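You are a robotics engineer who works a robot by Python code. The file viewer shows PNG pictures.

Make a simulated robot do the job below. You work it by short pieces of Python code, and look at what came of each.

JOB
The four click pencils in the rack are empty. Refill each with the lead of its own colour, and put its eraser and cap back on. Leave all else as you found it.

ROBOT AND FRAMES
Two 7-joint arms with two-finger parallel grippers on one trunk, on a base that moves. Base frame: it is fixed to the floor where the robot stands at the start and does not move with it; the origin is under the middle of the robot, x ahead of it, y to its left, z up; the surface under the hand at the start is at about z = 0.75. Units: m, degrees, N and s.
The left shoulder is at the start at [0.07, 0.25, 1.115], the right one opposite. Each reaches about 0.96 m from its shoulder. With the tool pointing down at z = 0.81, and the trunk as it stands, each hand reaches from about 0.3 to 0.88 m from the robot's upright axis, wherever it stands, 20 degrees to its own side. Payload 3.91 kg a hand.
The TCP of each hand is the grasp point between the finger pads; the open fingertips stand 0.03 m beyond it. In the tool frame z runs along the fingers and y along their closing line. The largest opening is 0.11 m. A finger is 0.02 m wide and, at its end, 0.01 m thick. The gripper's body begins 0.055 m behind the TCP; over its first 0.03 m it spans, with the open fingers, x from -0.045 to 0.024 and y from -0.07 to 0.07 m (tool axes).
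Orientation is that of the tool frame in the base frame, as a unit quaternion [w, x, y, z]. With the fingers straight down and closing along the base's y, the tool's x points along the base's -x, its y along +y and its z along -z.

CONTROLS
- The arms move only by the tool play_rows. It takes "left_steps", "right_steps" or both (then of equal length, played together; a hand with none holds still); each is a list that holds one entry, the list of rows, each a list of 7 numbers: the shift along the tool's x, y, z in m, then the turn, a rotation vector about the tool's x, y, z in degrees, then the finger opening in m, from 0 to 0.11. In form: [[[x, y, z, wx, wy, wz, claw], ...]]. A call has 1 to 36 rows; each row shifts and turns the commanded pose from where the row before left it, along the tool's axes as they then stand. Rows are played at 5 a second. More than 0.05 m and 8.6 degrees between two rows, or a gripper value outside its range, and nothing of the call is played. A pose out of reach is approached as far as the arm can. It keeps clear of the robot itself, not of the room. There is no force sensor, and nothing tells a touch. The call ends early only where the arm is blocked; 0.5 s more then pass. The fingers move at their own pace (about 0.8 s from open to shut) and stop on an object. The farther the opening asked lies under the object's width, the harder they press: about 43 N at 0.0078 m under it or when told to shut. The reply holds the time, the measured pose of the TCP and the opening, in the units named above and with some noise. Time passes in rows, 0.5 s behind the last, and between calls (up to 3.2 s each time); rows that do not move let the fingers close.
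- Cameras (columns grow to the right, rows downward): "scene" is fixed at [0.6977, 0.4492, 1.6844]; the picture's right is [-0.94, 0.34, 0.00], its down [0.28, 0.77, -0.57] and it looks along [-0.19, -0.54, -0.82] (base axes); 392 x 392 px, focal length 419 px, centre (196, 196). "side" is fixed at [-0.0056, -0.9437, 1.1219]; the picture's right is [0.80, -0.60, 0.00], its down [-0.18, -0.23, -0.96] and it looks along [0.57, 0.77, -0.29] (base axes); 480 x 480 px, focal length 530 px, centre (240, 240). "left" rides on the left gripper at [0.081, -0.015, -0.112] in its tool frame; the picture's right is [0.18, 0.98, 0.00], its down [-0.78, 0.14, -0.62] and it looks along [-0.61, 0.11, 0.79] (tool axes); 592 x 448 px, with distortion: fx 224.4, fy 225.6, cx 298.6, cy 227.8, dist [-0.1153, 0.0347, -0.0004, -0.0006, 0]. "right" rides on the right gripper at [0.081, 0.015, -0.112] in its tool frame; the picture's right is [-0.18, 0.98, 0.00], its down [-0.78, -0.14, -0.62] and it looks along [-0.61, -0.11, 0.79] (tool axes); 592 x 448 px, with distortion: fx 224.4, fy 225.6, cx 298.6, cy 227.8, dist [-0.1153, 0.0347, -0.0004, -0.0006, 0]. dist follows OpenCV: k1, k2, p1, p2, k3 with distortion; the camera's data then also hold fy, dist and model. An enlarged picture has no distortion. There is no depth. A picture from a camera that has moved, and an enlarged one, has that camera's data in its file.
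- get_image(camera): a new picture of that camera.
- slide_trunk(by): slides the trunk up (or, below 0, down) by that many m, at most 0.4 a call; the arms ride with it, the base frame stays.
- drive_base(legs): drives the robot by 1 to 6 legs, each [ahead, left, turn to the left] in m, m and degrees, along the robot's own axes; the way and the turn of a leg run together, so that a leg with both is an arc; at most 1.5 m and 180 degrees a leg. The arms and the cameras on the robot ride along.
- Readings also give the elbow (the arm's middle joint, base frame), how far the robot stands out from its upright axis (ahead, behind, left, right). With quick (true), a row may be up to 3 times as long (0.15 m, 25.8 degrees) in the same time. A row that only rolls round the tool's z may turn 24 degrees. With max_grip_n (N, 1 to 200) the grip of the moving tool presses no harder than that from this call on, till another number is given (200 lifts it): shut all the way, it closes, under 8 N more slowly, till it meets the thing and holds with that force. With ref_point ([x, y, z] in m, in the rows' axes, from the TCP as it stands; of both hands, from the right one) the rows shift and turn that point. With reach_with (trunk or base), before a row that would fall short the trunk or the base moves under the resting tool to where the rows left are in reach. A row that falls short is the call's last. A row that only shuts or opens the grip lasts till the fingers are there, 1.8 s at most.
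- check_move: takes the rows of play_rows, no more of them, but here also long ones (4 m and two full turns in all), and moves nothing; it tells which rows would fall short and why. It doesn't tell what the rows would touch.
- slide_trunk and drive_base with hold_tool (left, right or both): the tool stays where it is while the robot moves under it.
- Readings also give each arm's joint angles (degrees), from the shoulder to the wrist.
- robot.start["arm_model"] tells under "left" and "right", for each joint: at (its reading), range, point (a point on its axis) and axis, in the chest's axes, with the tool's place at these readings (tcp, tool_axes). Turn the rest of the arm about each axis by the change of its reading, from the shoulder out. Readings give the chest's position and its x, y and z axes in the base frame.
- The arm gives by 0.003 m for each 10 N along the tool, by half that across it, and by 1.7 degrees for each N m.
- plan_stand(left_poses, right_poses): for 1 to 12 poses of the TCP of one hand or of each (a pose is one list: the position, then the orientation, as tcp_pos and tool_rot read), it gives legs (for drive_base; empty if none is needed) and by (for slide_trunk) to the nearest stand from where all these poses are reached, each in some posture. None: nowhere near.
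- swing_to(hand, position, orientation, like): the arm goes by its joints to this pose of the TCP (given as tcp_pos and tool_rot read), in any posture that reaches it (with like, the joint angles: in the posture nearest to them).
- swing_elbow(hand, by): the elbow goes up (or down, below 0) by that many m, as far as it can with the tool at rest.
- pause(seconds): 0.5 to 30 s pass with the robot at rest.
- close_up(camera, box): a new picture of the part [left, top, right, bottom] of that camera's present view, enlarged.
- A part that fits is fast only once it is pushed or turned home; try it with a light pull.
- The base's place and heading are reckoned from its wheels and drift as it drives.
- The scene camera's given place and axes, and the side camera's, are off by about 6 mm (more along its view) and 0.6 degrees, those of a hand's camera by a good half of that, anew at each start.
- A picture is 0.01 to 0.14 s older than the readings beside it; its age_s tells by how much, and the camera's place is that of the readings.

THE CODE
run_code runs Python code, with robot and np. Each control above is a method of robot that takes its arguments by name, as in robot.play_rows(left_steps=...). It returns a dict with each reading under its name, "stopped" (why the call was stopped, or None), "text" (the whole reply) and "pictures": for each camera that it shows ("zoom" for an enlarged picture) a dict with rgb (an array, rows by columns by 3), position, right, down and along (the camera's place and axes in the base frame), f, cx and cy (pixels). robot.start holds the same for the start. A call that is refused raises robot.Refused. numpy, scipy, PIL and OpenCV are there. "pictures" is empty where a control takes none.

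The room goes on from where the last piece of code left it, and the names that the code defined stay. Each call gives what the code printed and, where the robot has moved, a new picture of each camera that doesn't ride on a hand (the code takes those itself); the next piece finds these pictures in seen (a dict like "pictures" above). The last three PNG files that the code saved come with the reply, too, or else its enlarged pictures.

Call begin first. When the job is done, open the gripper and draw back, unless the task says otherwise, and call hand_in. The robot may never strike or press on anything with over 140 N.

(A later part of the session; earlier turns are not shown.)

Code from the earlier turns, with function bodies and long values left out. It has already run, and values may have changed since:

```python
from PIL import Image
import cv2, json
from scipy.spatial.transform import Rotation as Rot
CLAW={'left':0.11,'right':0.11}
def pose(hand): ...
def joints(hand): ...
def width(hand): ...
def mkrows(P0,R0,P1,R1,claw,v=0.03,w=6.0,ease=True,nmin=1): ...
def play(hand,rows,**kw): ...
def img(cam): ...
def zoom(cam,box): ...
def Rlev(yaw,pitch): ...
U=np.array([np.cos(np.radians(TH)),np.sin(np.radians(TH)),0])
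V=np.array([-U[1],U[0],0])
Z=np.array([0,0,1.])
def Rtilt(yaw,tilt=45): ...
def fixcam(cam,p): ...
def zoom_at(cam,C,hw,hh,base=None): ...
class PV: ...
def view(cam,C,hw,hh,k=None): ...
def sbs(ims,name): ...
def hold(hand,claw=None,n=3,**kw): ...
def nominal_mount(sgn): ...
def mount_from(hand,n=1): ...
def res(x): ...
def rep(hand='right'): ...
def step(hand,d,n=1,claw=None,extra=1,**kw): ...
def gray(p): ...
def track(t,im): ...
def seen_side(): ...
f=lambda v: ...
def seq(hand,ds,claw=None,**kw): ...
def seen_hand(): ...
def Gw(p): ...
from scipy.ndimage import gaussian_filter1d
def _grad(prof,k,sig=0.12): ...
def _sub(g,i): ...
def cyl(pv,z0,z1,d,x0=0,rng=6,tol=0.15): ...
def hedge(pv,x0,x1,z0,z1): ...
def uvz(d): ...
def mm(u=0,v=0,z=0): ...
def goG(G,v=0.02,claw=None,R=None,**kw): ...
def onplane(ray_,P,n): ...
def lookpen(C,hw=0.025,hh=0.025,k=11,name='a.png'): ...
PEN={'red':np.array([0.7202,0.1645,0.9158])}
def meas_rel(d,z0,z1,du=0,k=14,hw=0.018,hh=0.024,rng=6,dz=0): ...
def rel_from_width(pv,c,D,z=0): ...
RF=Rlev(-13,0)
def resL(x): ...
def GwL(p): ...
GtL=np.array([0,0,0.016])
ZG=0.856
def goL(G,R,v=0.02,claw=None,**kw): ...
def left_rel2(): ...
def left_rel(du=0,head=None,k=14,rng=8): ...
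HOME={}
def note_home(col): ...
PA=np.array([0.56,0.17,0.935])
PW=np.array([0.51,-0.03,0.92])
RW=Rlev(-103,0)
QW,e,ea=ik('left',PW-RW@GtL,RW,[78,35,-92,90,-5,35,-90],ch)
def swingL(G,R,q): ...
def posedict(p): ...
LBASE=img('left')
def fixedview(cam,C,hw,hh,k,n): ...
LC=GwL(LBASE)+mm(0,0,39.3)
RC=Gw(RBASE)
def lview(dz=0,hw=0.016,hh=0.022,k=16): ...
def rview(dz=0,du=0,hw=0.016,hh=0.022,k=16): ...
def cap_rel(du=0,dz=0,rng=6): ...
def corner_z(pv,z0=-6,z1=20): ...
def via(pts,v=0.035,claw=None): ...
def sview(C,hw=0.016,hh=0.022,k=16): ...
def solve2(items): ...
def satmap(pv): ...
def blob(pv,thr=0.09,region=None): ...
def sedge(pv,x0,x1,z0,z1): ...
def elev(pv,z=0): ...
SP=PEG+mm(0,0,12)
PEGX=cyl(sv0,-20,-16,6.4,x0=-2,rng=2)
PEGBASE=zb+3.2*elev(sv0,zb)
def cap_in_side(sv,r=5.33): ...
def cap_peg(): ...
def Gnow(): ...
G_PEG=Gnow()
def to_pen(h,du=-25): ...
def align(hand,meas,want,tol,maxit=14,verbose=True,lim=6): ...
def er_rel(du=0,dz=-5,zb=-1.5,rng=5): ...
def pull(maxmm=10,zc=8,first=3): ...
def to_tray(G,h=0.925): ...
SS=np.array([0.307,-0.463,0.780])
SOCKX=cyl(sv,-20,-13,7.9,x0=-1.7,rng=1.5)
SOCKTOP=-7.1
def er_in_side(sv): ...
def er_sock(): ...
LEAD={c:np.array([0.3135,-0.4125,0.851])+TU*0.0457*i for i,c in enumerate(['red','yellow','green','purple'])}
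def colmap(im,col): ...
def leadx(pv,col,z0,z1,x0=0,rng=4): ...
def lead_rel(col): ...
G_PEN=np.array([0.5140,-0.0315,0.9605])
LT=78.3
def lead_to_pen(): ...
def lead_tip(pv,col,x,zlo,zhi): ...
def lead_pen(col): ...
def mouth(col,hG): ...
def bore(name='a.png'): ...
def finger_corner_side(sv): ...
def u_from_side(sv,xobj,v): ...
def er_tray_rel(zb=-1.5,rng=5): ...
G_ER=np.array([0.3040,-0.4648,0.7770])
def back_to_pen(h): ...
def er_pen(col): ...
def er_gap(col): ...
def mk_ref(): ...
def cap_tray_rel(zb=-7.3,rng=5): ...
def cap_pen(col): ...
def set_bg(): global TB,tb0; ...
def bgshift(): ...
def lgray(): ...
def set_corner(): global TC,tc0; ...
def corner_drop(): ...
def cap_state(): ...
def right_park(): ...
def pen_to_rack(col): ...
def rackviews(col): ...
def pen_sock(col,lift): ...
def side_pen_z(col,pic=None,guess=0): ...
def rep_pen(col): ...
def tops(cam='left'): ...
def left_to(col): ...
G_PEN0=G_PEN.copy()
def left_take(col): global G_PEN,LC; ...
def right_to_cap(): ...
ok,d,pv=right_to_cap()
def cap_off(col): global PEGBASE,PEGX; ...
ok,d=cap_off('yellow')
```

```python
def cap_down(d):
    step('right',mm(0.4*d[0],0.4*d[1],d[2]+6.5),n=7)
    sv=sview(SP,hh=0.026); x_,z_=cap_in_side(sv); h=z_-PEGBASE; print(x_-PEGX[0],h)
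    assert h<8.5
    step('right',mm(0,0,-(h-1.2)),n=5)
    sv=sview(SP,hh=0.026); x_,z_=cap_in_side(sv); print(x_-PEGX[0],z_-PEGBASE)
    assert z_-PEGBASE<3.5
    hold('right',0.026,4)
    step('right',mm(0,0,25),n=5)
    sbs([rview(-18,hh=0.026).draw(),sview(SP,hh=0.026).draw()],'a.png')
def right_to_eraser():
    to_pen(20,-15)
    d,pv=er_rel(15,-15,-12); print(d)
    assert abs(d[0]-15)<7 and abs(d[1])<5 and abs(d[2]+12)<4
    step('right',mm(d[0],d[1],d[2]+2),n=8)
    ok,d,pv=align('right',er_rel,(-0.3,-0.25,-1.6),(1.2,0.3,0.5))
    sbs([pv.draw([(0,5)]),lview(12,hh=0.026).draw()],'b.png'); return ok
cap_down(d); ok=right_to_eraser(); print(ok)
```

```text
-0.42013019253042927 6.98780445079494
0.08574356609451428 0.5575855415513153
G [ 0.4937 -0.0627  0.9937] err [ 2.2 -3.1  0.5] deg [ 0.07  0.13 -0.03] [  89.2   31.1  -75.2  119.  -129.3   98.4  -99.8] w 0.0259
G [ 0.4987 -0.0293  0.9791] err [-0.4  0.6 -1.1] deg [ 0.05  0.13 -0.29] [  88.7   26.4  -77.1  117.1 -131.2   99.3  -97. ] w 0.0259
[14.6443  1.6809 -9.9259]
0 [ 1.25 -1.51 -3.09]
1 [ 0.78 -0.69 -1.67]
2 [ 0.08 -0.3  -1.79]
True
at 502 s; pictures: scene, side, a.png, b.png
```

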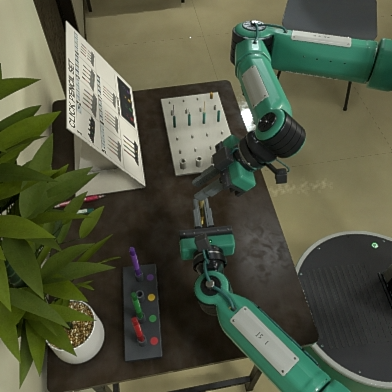

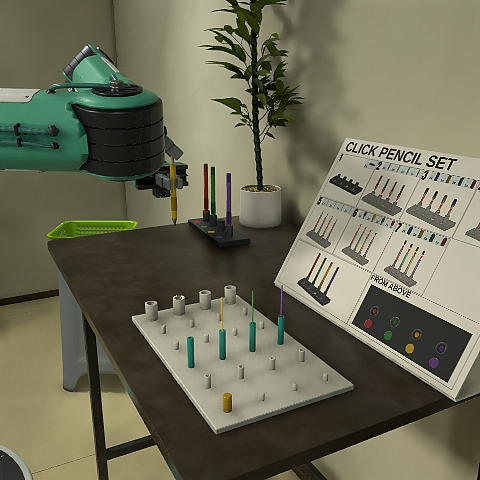

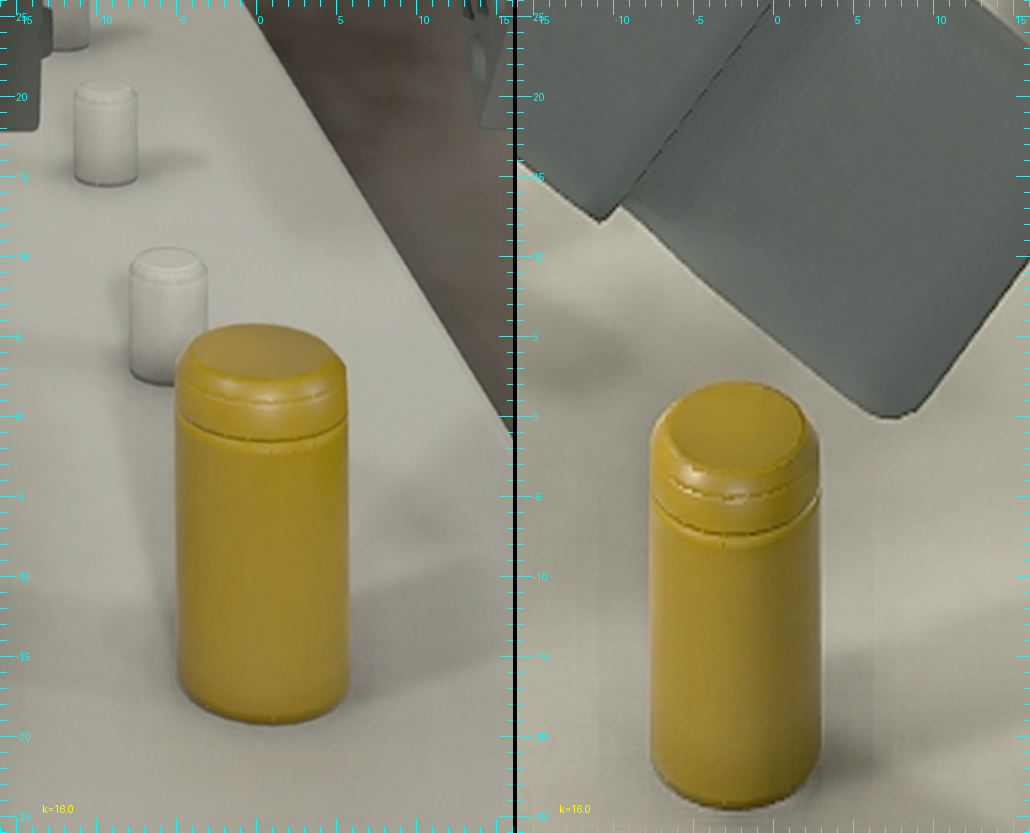

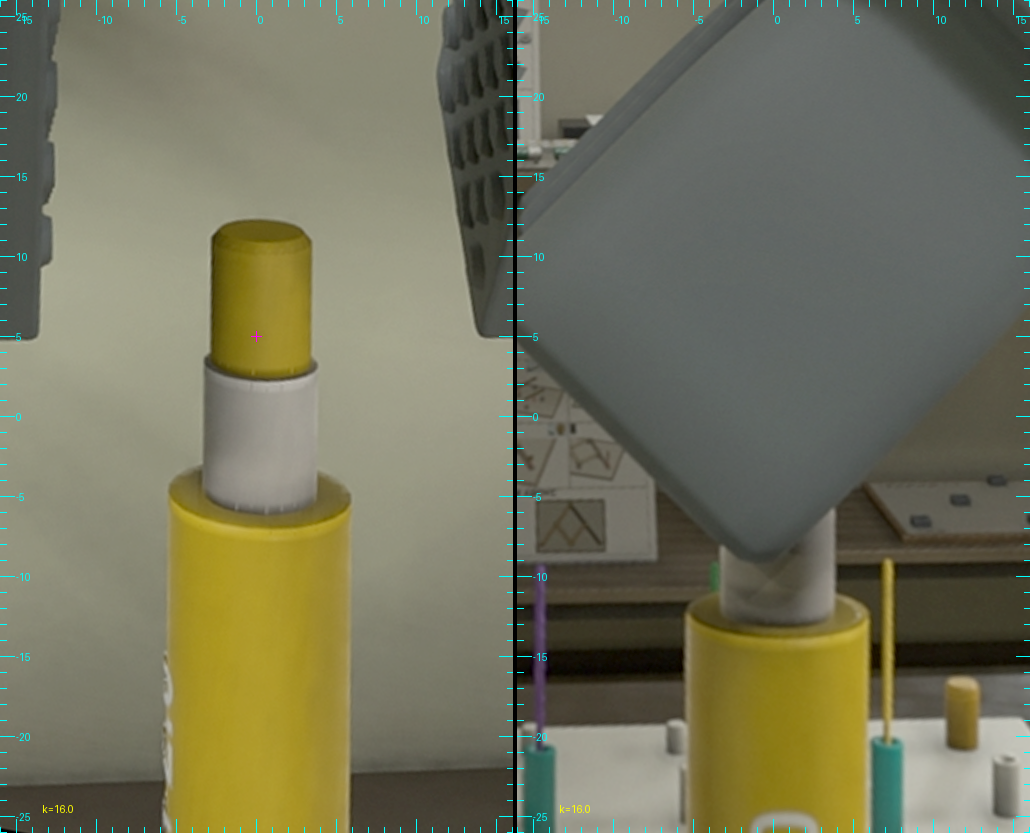

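```python
def finger_corner_left(lv):
    f=cv2.GaussianBlur(lv.im,(0,0),1.5).astype(np.float32); s_=f.sum(2)
    m=((f[...,2]-f[...,0])/(s_+1)>-0.004)&(satmap(lv)<0.07)&(s_<400)&(s_>70)
    m=cv2.morphologyEx(m.astype(np.uint8),cv2.MORPH_OPEN,np.ones((21,21),np.uint8))
    n,lab,st,_=cv2.connectedComponentsWithStats(m); m=lab==1+np.argmax(st[1:,4])
    rows=np.nonzero(m.any(1))[0]; r1=rows.max()
    xs=[lv.xs[m[r1-int(h*lv.k)]] for h in (2.5,3.5,4.5)]
    return np.mean([(x.min()+x.max())/2 for x in xs]),lv.zs[r1]
def u_from_left():
    lv=lview(12,hh=0.026); xc,zc=finger_corner_left(lv); tx=cyl(lv,-20,-15,11.25,rng=1.5,tol=0.05)[0]
    return (xc+17)*(127-(CLAW['right']*500+7.5))/127-17-tx,lv,(xc,zc)
def er_rel2():
    u,lv,cc=u_from_left(); pv=rview(-5,0,hh=0.026); o=3.5
    c2=cyl(pv,o+2,o+5.5,6.2,rng=4,tol=0.07); X=onplane(pv.ray(c2[0],o+4),RC+mm(u+1,0,0),U)
    z=hedge(pv,c2[0]-1,c2[0]+1,o-5,o+3); S=onplane(pv.ray(c2[0],z),X-U*0.0031,U)
    d=uvz(X-RC); d[2]=uvz(S-RC)[2]; d[0]=u; return d,(pv,lv,cc)
ok,d,(pv,lv,cc)=align('right',er_rel2,(-1.3,-0.25,-1.6),(1.0,0.3,0.5))
sbs([pv.draw([(0,5)]),lv.draw([cc])],'a.png')
```

```text
0 [-2.65 -0.11 -1.22]
1 [-2.65 -0.14 -1.26]
2 [-1.65 -0.1  -2.43]
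3 [-0.59 -0.48 -1.5 ]
at 503 s; pictures: scene, side, a.png
```

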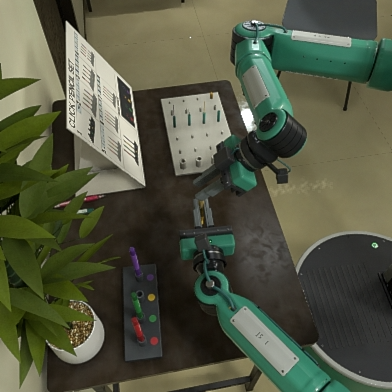

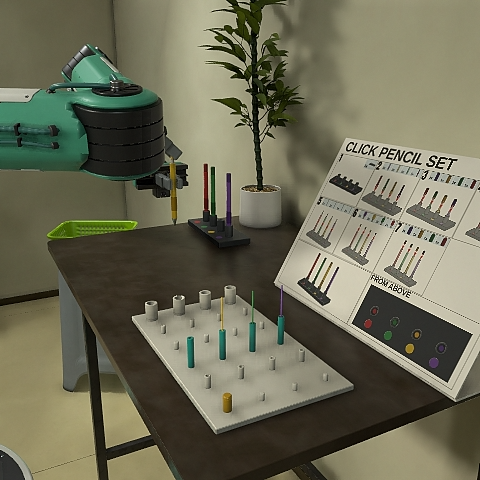

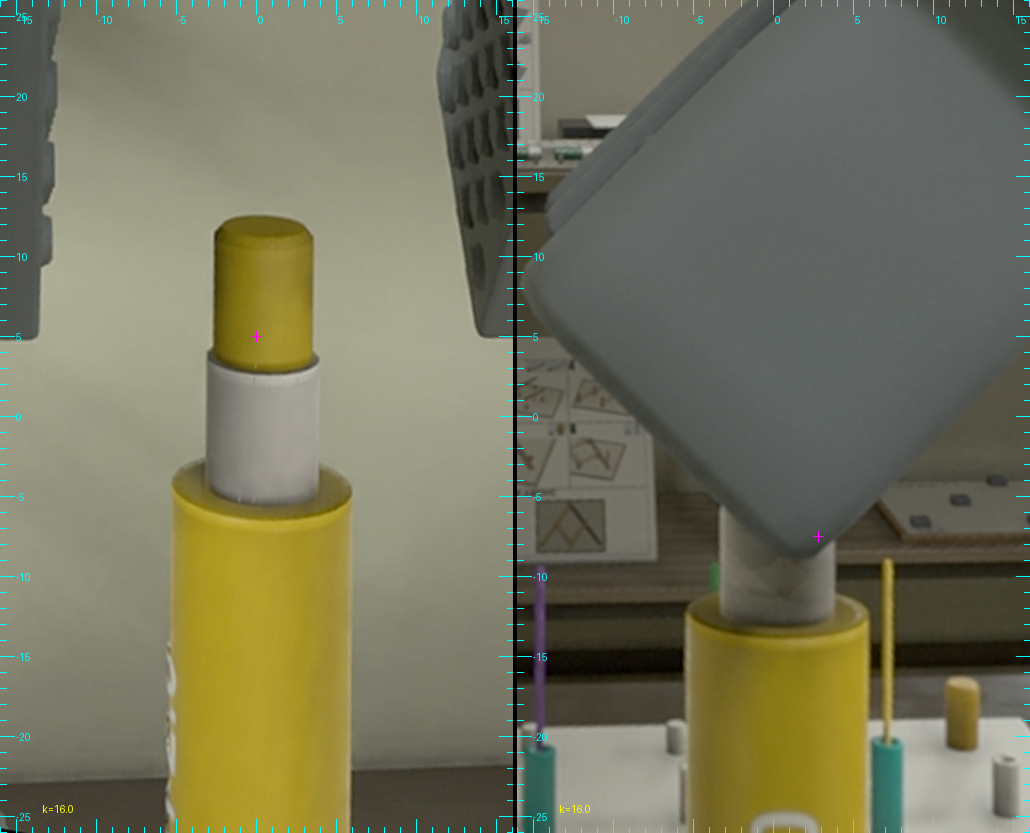

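```python
_fcl=finger_corner_left
def finger_corner_left(lv):
    x,z=_fcl(lv); return x-1.1,z-1.2
def eraser_off(col):
    global SOCKX,SOCKTOP
    hold('right',0.0,1,max_grip_n=25); hold('right',0.0,2); print('width',width('right'))
    assert pull(maxmm=9,zc=8,first=3)
    step('right',mm(0,0,12),n=6)
    sbs([rview(-10).draw([(0,10)]),lview(14).draw()],'a.png')
    to_tray(G_ER+mm(0,0,26))
    sv=sview(SS,hh=0.026); SOCKX=cyl(sv,-20,-13,7.9,x0=-2.3,rng=2.5,tol=0.05)
    zb=hedge(sv,SOCKX[0]-.7,SOCKX[0]+.7,-25.9,-23); SOCKTOP=-7.1+(zb+25.3); print('socket',SOCKX,SOCKTOP)
    d,(rv,sv,c,xh)=er_sock(); print(d,c,xh)
    assert np.abs(d[:2]).max()<5 and abs(d[2]+26)<5
    step('right',mm(d[0],d[1],d[2]+12),n=7)
    ok,d,(rv,sv,c,xh)=align('right',er_sock,(0,0,-9.8),(0.55,0.5,1.2))
    sbs([rv.draw(),sv.draw()],'b.png'); return ok,d
ok,d=eraser_off('yellow'); print(ok)
```

```text
width 0.0049
pulled 3 change 18.0 0.0049
G [ 0.2999 -0.4641  0.9243] err [-4.1 -0.2 -0.7] deg [ 0.05  0.02 -0.03] [  74.8  102.7  -74.2  126.  -109.8   48.8 -146.7] w 0.0049
G [ 0.3079 -0.4636  0.8037] err [3.5 2.  0.7] deg [-0.17 -0.1  -0.12] [  63.3   98.   -84.   122.8 -133.4   34.1 -130.2] w 0.0049
socket (np.float64(-2.3004049681118524), np.float64(7.93102414693076), np.float64(167.8522071818574)) -7.0090071101717815
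[ -4.1121  -0.9832 -29.1406] (np.float64(1.66281819968059), np.float64(8.02858062054102), np.float64(67.69489802438527)) 0.19685723591053517
0 [  1.18  -0.5  -10.17]
1 [ 1.29  1.08 -8.12]
2 [-0.05  0.83 -9.24]
3 [  0.03  -0.37 -10.61]
True
at 519 s; pictures: scene, side, a.png, b.png
```

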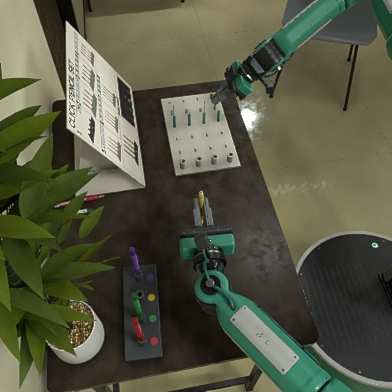

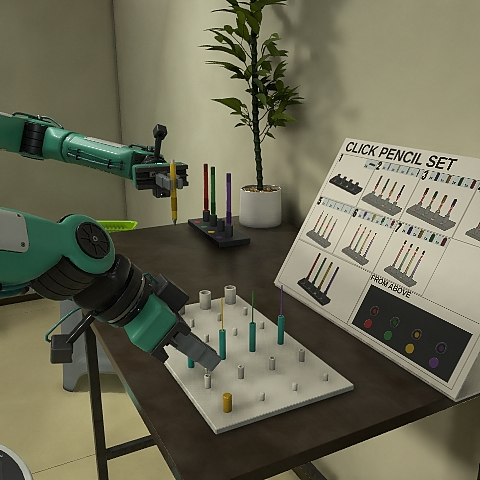

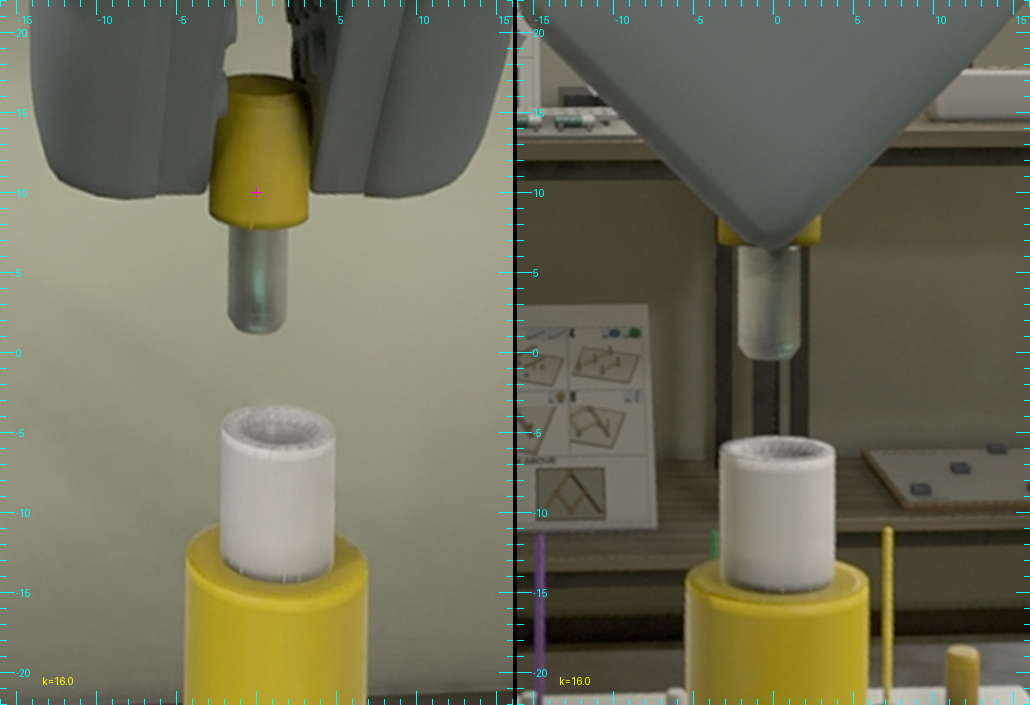

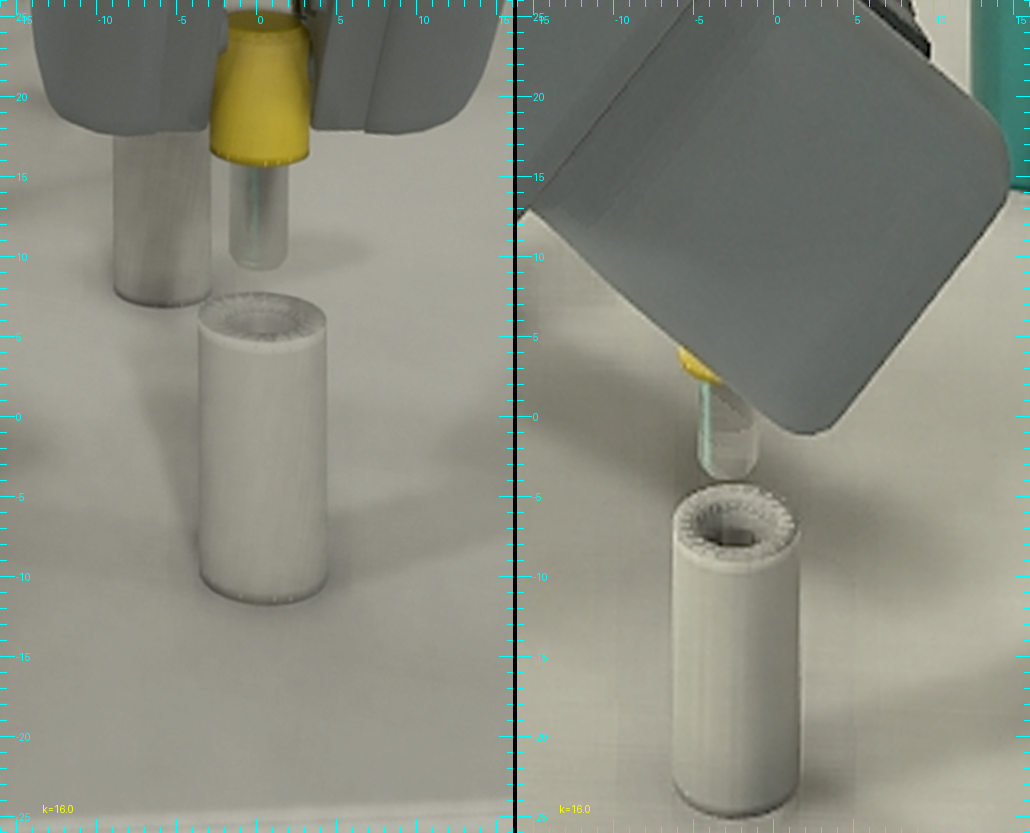

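```python
def er_in_side(sv):
    m=blob(sv,thr=0.10,region=(-12,8,-16,26)); zb0=sv.zs[m.any(1)].min(); xl0=sv.xs[m.any(0)].min()
    return xl0+3.1,zb0+2.8*elev(sv,zb0)
def eraser_down():
    d,_=er_sock(); print(d)
    step('right',mm(0.5*d[0],0.5*d[1],d[2]+2.8),n=7)
    d,(rv,sv,c,xh)=er_sock(); print(d); a0=rv.draw()
    if d[2]<-4:
        step('right',mm(0.5*d[0],0.5*d[1],d[2]+3),n=2); d,(rv,sv,c,xh)=er_sock(); print(d); a0=rv.draw()
    assert d[2]>-4.5 and np.abs(d[:2]).max()<1.3
    hold('right',0.024,4)
    step('right',mm(0,0,22),n=5)
    sbs([a0,rview(-18,hh=0.026).draw(),sview(SS,hh=0.026).draw()],'a.png')
def lead_rel2(col):
    sv=view('side',LEAD[col]+mm(0,0,-20),0.02,0.026,16); sx=leadx(sv,col,-22,-12,x0=-2,rng=6)
    d,pv=lead_rel(col); u=u_from_side(sv,sx,d[1])
    X=onplane(pv.ray(-d[1],0),RC+mm(u+1,0,0),U); return np.array([u,uvz(X-RC)[1],d[2]]),(pv,sv,sx)
def right_to_lead(col):
    g=Gnow(); L=LEAD[col]
    via([g+mm(-20,0,0)*0+[0,0,0.875-g[2]]],v=0.02,claw=0.02)
    via([L+mm(-32,0,24)],v=0.02)
    via([L+mm(-24,0,-12)],v=0.012)
    pv=rview(-8,24,hh=0.026); x=leadx(pv,col,-14,-6,rng=6); print('lead x',x)
    step('right',mm(22,-x,0),n=8)
    ok,d,(pv,sv,sx)=align('right',lambda:lead_rel2(col),(-1.2,-0.3,12),(1.3,0.3,1.5))
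    sbs([pv.draw([(0,8)]),sv.draw([finger_corner_side(sv),(sx,-15)])],'b.png'); return ok
eraser_down(); ok=right_to_lead('yellow'); print(ok)
```

```text
[  0.4216  -0.4147 -10.6066]
[-0.2848  0.022  -3.7652]
G [ 0.3048 -0.466   0.8738] err [ 0.8 -2.8 -1.2] deg [0.17 0.11 0.01] [  64.8  101.8  -73.8  125.2 -117.7   41.  -140.9] w 0.0199
G [ 0.3268 -0.4112  0.8746] err [-1.   1.3 -0.4] deg [-0.36 -0.19  0.3 ] [  64.7   96.   -72.1  130.1 -126.3   48.4 -130.3] w 0.0199
G [ 0.3343 -0.4138  0.8382] err [-1.   0.5 -0.8] deg [ 0.08 -0.03 -0.4 ] [  61.6   93.6  -74.9  127.9 -132.9   45.3 -125.8] w 0.0199
lead x -1.2270910699370798
0 [-0.04 -0.64 10.71]
1 [-0.11 -0.15 15.87]
2 [-1.89 -0.65  9.05]
3 [ 0.01 -1.   10.92]
4 [-1.09 -0.01 15.48]
5 [-0.92  0.36 14.51]
6 [-0.6  -0.04 13.8 ]
7 [-1.34 -0.41 13.36]
True
at 535 s; pictures: scene, side, a.png, b.png
```

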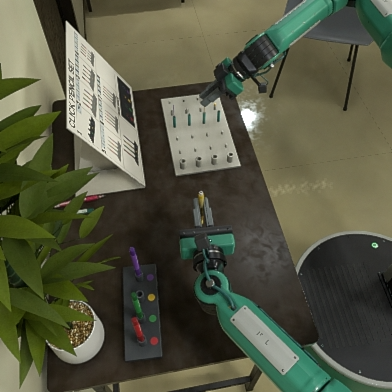

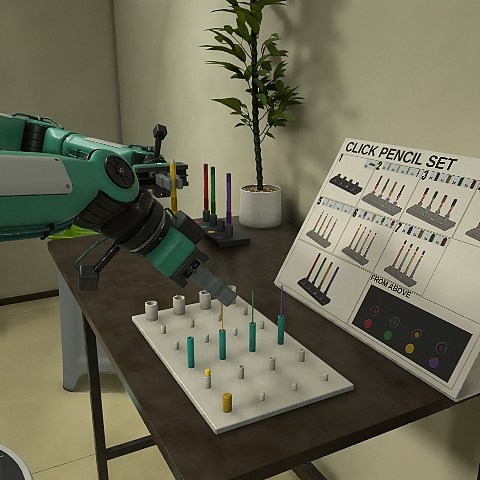

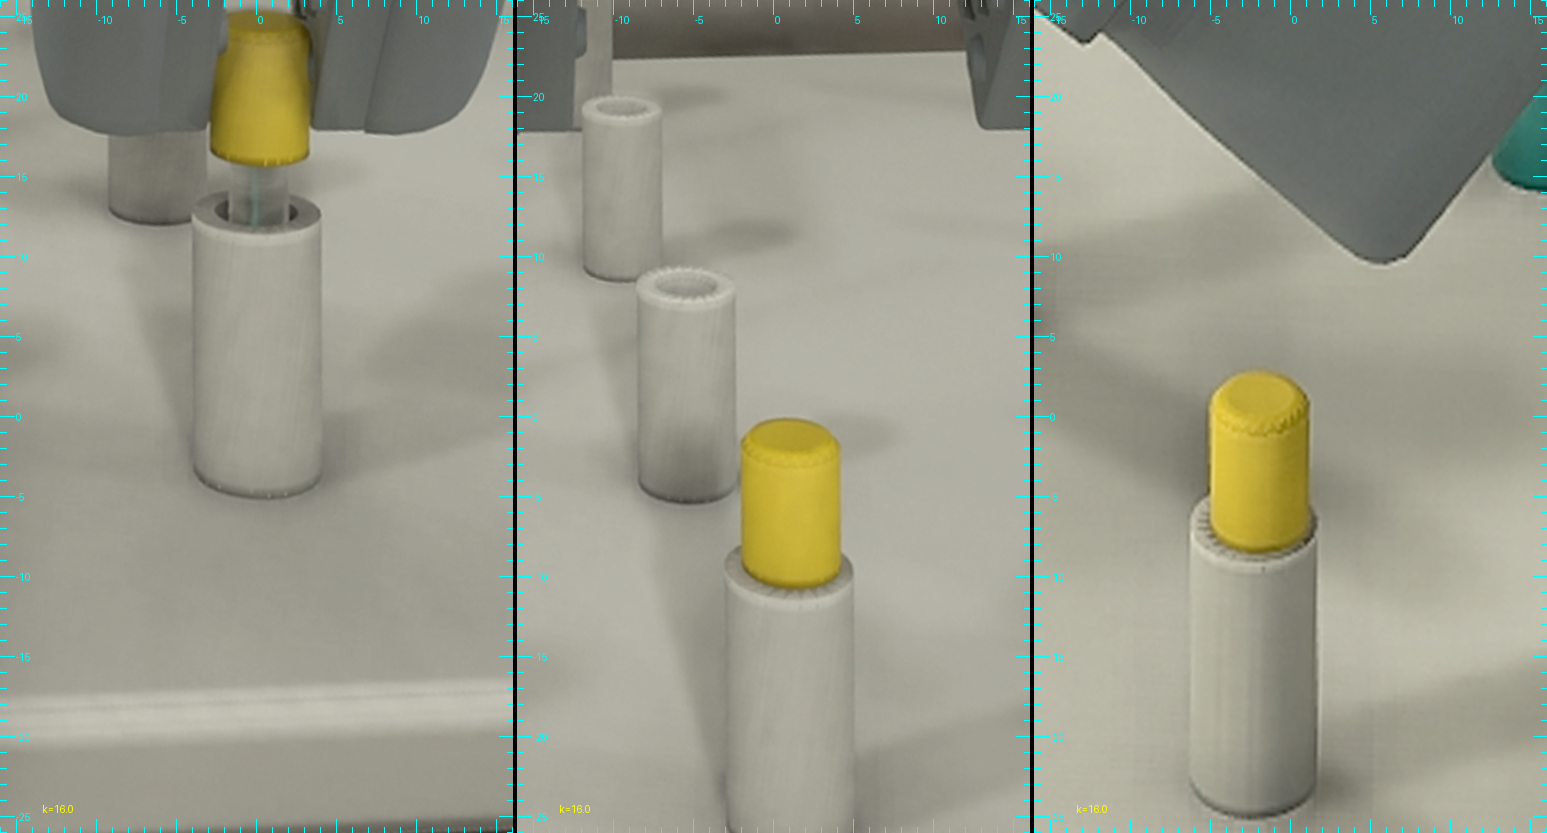

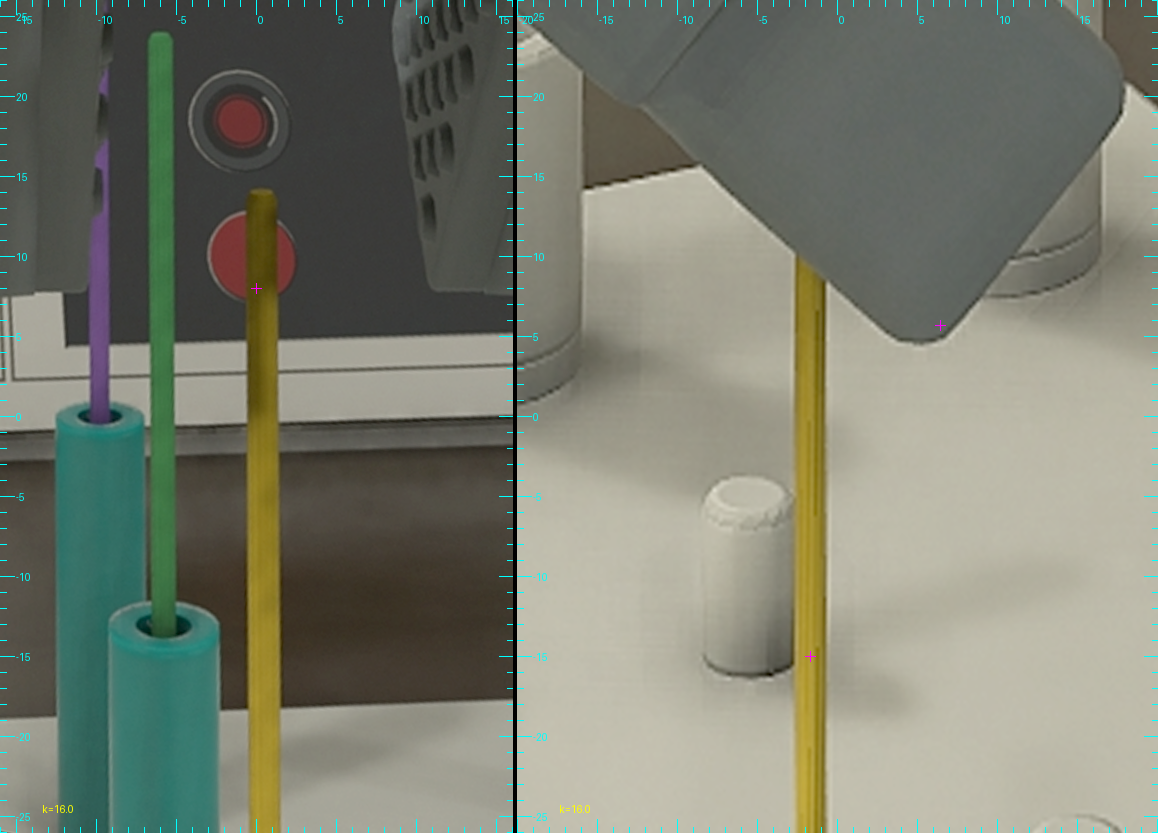

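```python
def lead_rel(col):
    pv=rview(-8,0,hh=0.026); x=leadx(pv,col,-14,-6)
    cm=gaussian_filter1d(colmap(pv.im,col)[:,np.abs(pv.xs-x)<0.5].mean(1),2); ref=np.median(cm[(pv.zs>-14)&(pv.zs<-6)])
    idx=np.where(pv.zs>-6)[0][::-1]; top=pv.zs[0]
    for i in idx:
        if cm[i]<0.35*ref: top=pv.zs[i]; break
    return np.array([0,-x,top-8]),pv
ok,d,(pv,sv,sx)=align('right',lambda:lead_rel2('yellow'),(-1.8,-0.3,12),(1.3,0.3,1.2),lim=8)
sbs([pv.draw([(0,8)]),sv.draw([finger_corner_side(sv),(sx,-15)])],'a.png'); print(ok)
```

```text
0 [-0.7  -0.48  6.25]
1 [-2.1  -0.75 11.88]
2 [-2.41  0.75 11.62]
3 [-2.34 -0.42 12.  ]
True
at 538 s; pictures: scene, side, a.png
```

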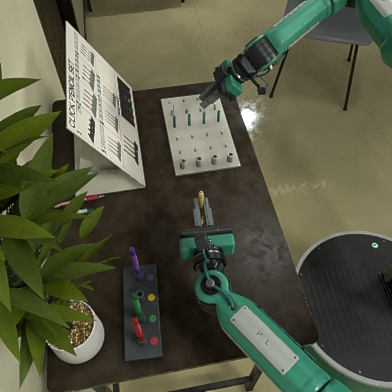

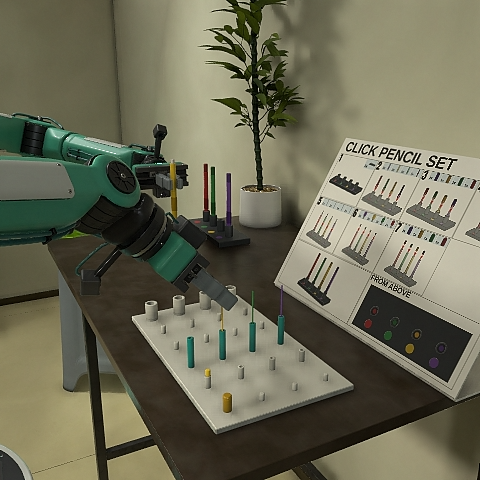

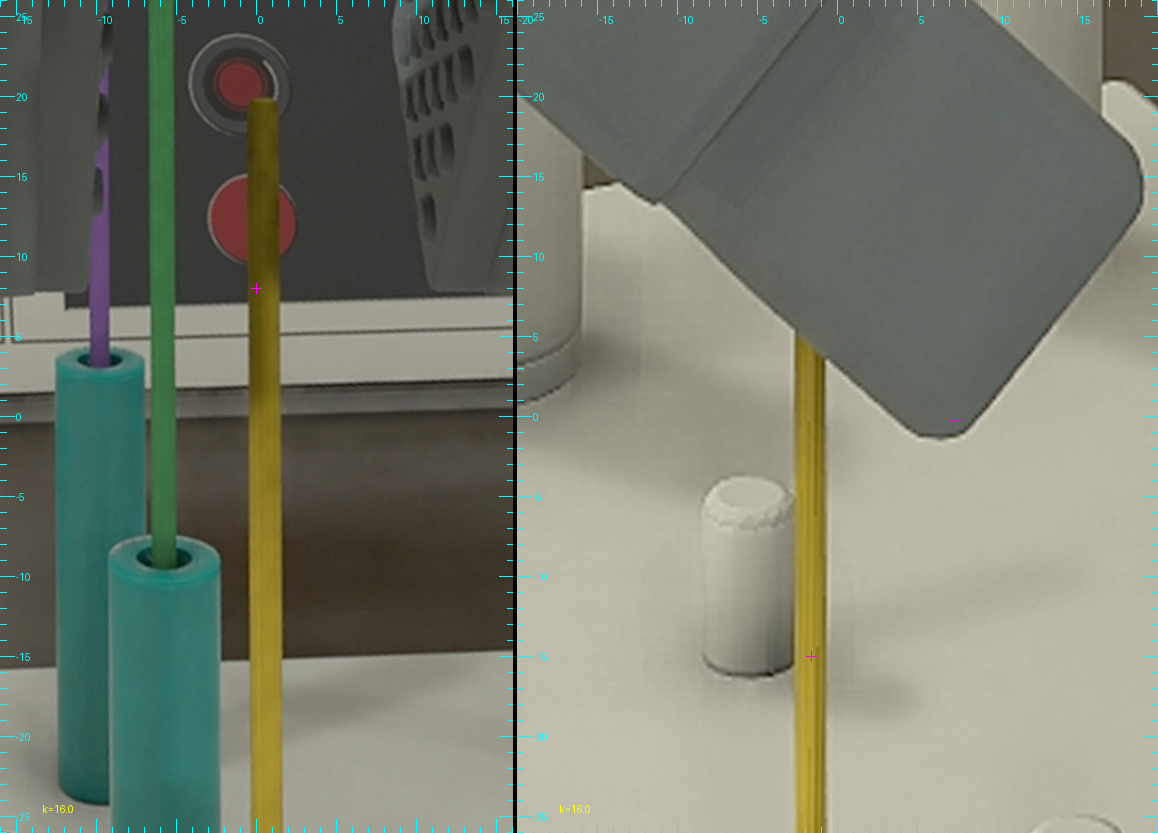

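```python
def lead_take(col):
    global LT
    hold('right',0.005,4,max_grip_n=12); hold('right',0.0008,4); print('width',width('right'))
    step('right',mm(0,0,52),n=22)
    rv=rview(-42,0,hw=0.016,hh=0.055,k=8); sv=view('side',LEAD[col],0.025,0.055,8)
    x=leadx(rv,col,-30,-22,x0=0.8,rng=2); LT=42-lead_tip(rv,col,x,-45,-28); print('hangs',LT)
    sbs([rv.draw([(0,42),(x,42-LT)]),sv.draw()],'a.png')
    assert 74<LT<82
    lead_to_pen()
def tilts(col,h=12):
    rv=rview(-LT,0,hw=0.016,hh=0.045,k=12); lv=lview(15,hw=0.016,hh=0.04,k=12)
    a1=leadx(rv,col,28,34,x0=0.7,rng=2); a2=leadx(rv,col,2,8,x0=0.8,rng=2)
    p1=cyl(rv,-h-7,-h-3,7.15,rng=5,tol=0.06)[0]; p2=cyl(rv,-h-21,-h-16,11.15,x0=p1,rng=1,tol=0.06)[0]
    b1=leadx(lv,col,32,38,rng=5); b2=leadx(lv,col,h-5,h+1,x0=b1,rng=1.5)
    q1=cyl(lv,-13,-9.5,7.2,rng=1.5,tol=0.06)[0]; q2=cyl(lv,-38,-30,11.25,rng=1.5,tol=0.06)[0]
    t=np.degrees([(a1-a2)/26,(p1-p2)/13.5,(b1-b2)/(37-h),(q1-q2)/22.8])
    return t,(rv,lv)
lead_take('yellow')
t,(rv,lv)=tilts('yellow'); print('right view: lead, pencil; left view: lead, pencil',t.round(2)); sbs([rv.draw(),lv.draw()],'b.png')
```

```text
width 0.0006
hangs 79.375
G [ 0.3592 -0.4174  0.9791] err [ 0.1 -0.8 -0.9] deg [-0.18 -0.21 -0.12] [  71.    90.1  -59.8  125.  -111.8   63.  -139.3] w 0.0009
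G [ 0.5041 -0.061   1.0716] err [-3.   0.9  2. ] deg [-0.13 -0.07  0.4 ] [  94.8   28.8  -70.2  113.5 -123.3  101.4 -104.9] w 0.0009
G [ 0.5126 -0.0342  1.0569] err [-0.7 -1.1 -2.7] deg [-0.16  0.04 -0.12] [  94.4   24.9  -72.   111.6 -125.1  101.7 -102.4] w 0.0009
right view: lead, pencil; left view: lead, pencil [-0.19  1.18  0.87  0.26]
at 554 s; pictures: scene, side, a.png, b.png
```

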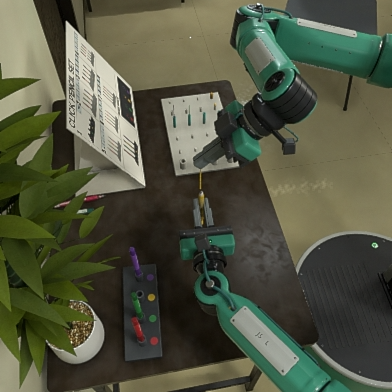

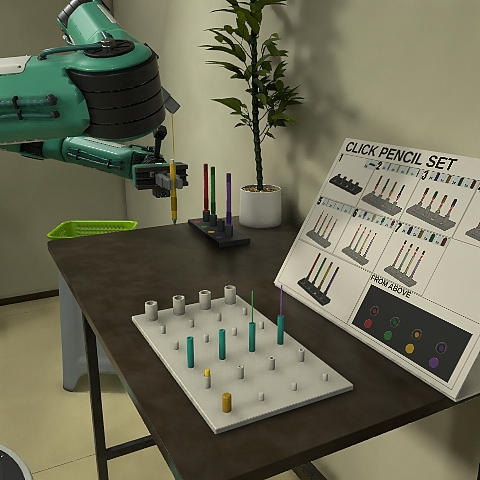

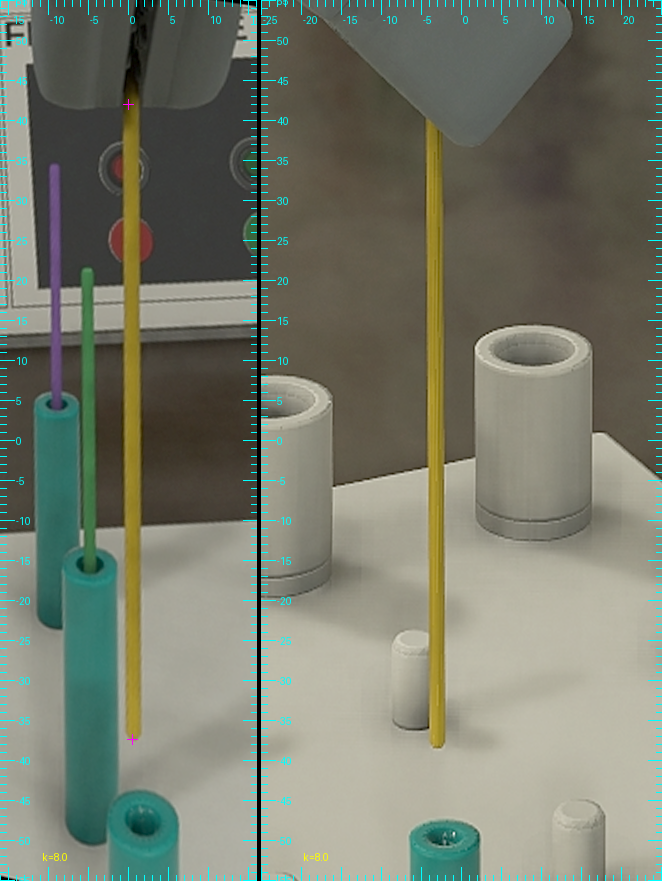

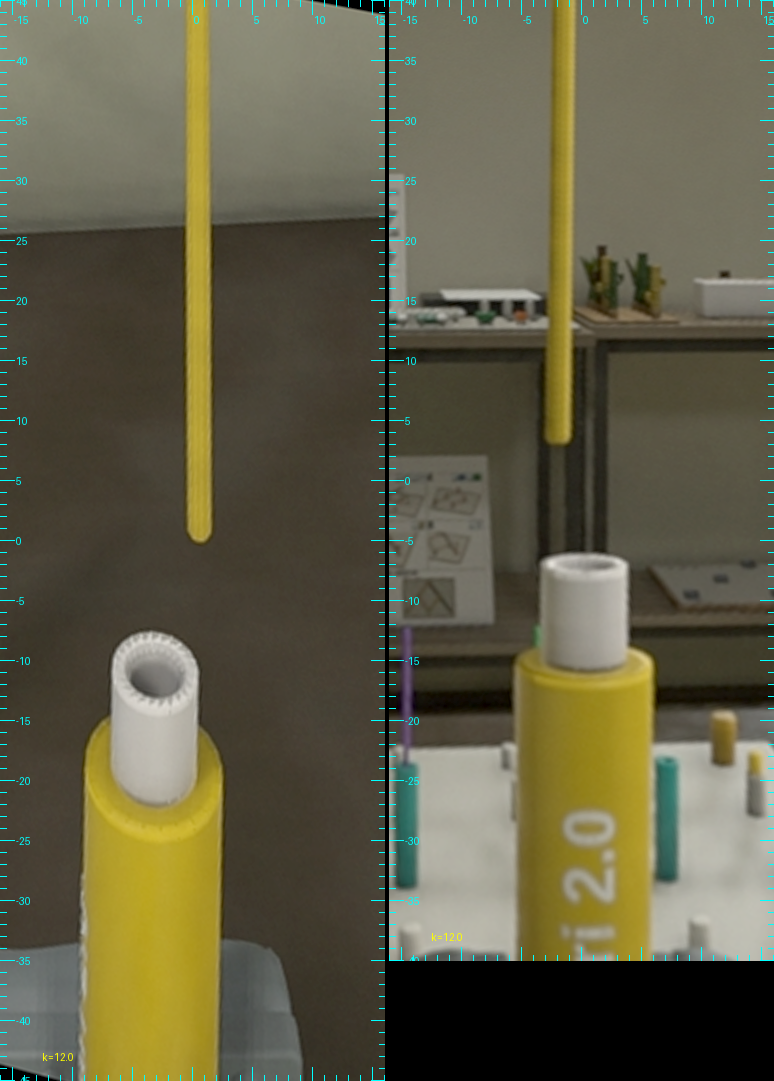

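```python
def turn(hand,axis,deg,pivot,n=2):
    P0,R0=pose(hand); Q=Rot.from_rotvec(np.array(axis)*np.radians(deg)).as_matrix()
    rows=mkrows(P0,R0,pivot+Q@(P0-pivot),Q@R0,CLAW[hand],ease=False,nmin=n)+[[0,0,0,0,0,0,float(CLAW[hand])]]
    play(hand,rows)
def tilts(col,h=12):
    rv=rview(-LT,0,hw=0.016,hh=0.045,k=12); lv=lview(15,hw=0.016,hh=0.04,k=12)
    a1=leadx(rv,col,28,34,x0=0.7,rng=2); a2=leadx(rv,col,2,8,x0=0.8,rng=2)
    p1=cyl(rv,-h-7,-h-3,7.15,rng=5,tol=0.06)[0]
    e1=sedge(rv,p1+4.8,p1+6.4,-h-14,-h-10); e2=sedge(rv,e1-1,e1+1,-44,-40)
    b1=leadx(lv,col,32,38,rng=5); b2=leadx(lv,col,h-5,h+1,x0=b1,rng=1.5)
    q1=cyl(lv,-13,-9.5,7.2,rng=1.5,tol=0.06)[0]; q2=cyl(lv,-38,-30,11.25,rng=1.5,tol=0.06)[0]
    t=np.degrees([(a1-a2)/26,(e1-e2)/(30-h),(b1-b2)/(37-h),(q1-q2)/22.8])
    return t,(rv,lv)
def straighten(col):
    for i in range(3):
        t,_=tilts(col,11); print('tilts',t.round(2)); a=t[1]-t[0]; b=t[2]-t[3]
        assert abs(a)<3 and abs(b)<3
        if abs(a)<0.45 and abs(b)<0.45: break
        if abs(a)>=0.45: turn('left',U,-0.85*a,G_PEN)
        if abs(b)>=0.45: turn('right',V,0.85*b,Gnow()-mm(0,0,LT))
def lead_align(col):
    d,(rv,lv,c,xr)=lead_pen(col); print(d,c,xr)
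    assert np.abs(d[:2]).max()<6 and -17<d[2]<-6
    step('right',mm(d[0],d[1],d[2]+5.5),n=6)
    ok,d,(rv,lv,c,xr)=align('right',lambda:lead_pen(col),(0,0,-3.2),(0.5,0.5,1.3))
    sbs([rv.draw(),lv.draw()],'a.png'); return ok,d
straighten('yellow')
ok,d=lead_align('yellow'); print(ok,tilts('yellow',3.2)[0].round(2))
```

```text
tilts [-0.19  0.96  0.85  0.24]
tilts [-0.19  0.18  0.46 -0.66]
tilts [-0.2   0.24 -0.5  -0.67]
[ -2.0384   3.0682 -10.725 ] (np.float64(-2.327527863254307), np.float64(7.153917199180496), np.float64(554.3838250009198)) 0.5256387570719525
0 [-0.27 -0.74 -5.48]
1 [-0.46 -1.   -4.35]
2 [ 0.36  0.23 -2.6 ]
True [-0.21  0.21 -0.5  -0.66]
at 560 s; pictures: scene, side, a.png
```

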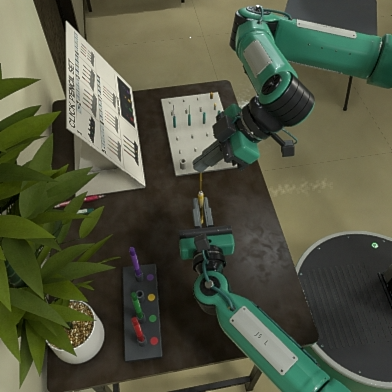

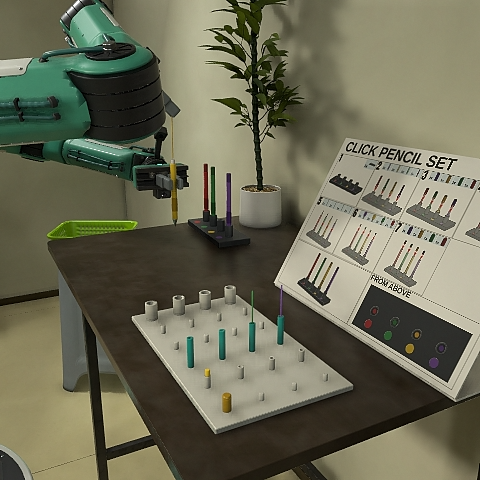

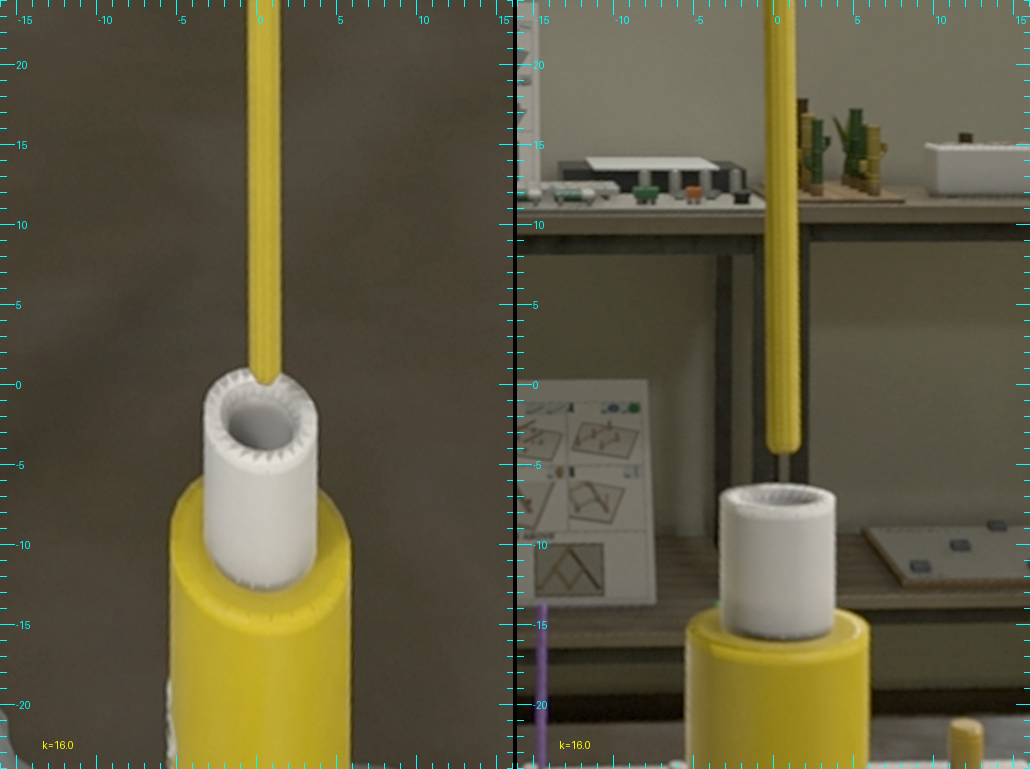

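```python
def tilts(col,h=12):
    rv=rview(-LT,0,hw=0.016,hh=0.045,k=12); lv=lview(15,hw=0.016,hh=0.04,k=12)
    a1=leadx(rv,col,28,34,x0=0.7,rng=2); a2=leadx(rv,col,2,8,x0=0.8,rng=2)
    p1=cyl(rv,-h-7,-h-3,7.15,rng=5,tol=0.06)[0]
    e1=sedge(rv,p1+4.8,p1+6.4,-h-14,-h-10); e2=sedge(rv,e1-1,e1+1,-44,-40)
    b1=leadx(lv,col,32,38,rng=5); b2=leadx(lv,col,h-5,h+1,x0=b1,rng=1.5)
    def cedge(z0,z1):
        pr=gaussian_filter1d(colmap(lv.im[(lv.zs>z0)&(lv.zs<z1)],col).mean(0),1.5,order=1); idx=np.where((lv.xs>-7)&(lv.xs<-4))[0]; i=idx[np.argmax(pr[idx])]; return lv.xs[0]+_sub(pr,i)/lv.k
    t=np.degrees([(a1-a2)/26,(e1-e2)/(30-h),(b1-b2)/(37-h),(cedge(-27,-24)-cedge(-39,-36))/12])
    print('   pencil left-view tilt',round(t[3],2)); t[3]=0.2
    return t,(rv,lv)
step('right',mm(0,0,8),n=4)
straighten('yellow')
ok,d=lead_align('yellow'); print(ok,tilts('yellow',3.2)[0].round(2))
def lead_feed(col,d,stop=22):
    hG=LT-d[2]; m=np.array([d[0],d[1],hG]); first=True
    while hG>stop+2:
        dz=7 if first else min(10,hG-stop); first=False
        step('right',mm(0.5*m[0],0.5*m[1],-dz),n=int(np.ceil(dz*0.8))); hG-=dz
        m,(rv,lv,xr)=mouth(col,hG); print(round(hG,1),m.round(2),round(xr,2))
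        if not np.all(np.isfinite(m)) or abs(m[2]-hG)>3.5 or np.abs(m[:2]).max()>1.3: print('check'); sbs([rv.draw(),lv.draw()],'b.png'); return False
        hG=m[2]
    sbs([rv.draw(),lv.draw()],'b.png')
    hold('right',0.012,4)
    sbs([rview(-hG,0,hh=0.024).draw(),lview(15,hh=0.024).draw()],'c.png'); return True
if ok: print(lead_feed('yellow',d))
```

```text
pencil left-view tilt 0.18
tilts [-0.2   0.27 -0.51  0.2 ]
   pencil left-view tilt 0.24
tilts [-0.2  -0.28  0.17  0.2 ]
[  1.4412   1.5981 -12.225 ] (np.float64(-1.2304242887666401), np.float64(7.005105053182721), np.float64(385.03250431658745)) 0.5248712485668463
0 [ 0.16 -1.37 -4.1 ]
1 [ 0.1   0.35 -3.85]
   pencil left-view tilt 0.22
True [-0.21 -0.32  0.02  0.2 ]
76.2 [-0.84 -0.1  76.43] 0.53
66.4 [-1.    0.02 66.73] 0.58
56.7 [-0.95 -0.34 57.33] 0.46
47.3 [ 0.68  0.21 45.83] 0.42
35.8 [-0.69  0.95 36.54] 0.36
26.5 [-0.87  0.31 25.91] 0.34
22.0 [-0.16  0.65 21.26] 0.32
True
at 579 s; pictures: scene, side, a.png, b.png, c.png
```

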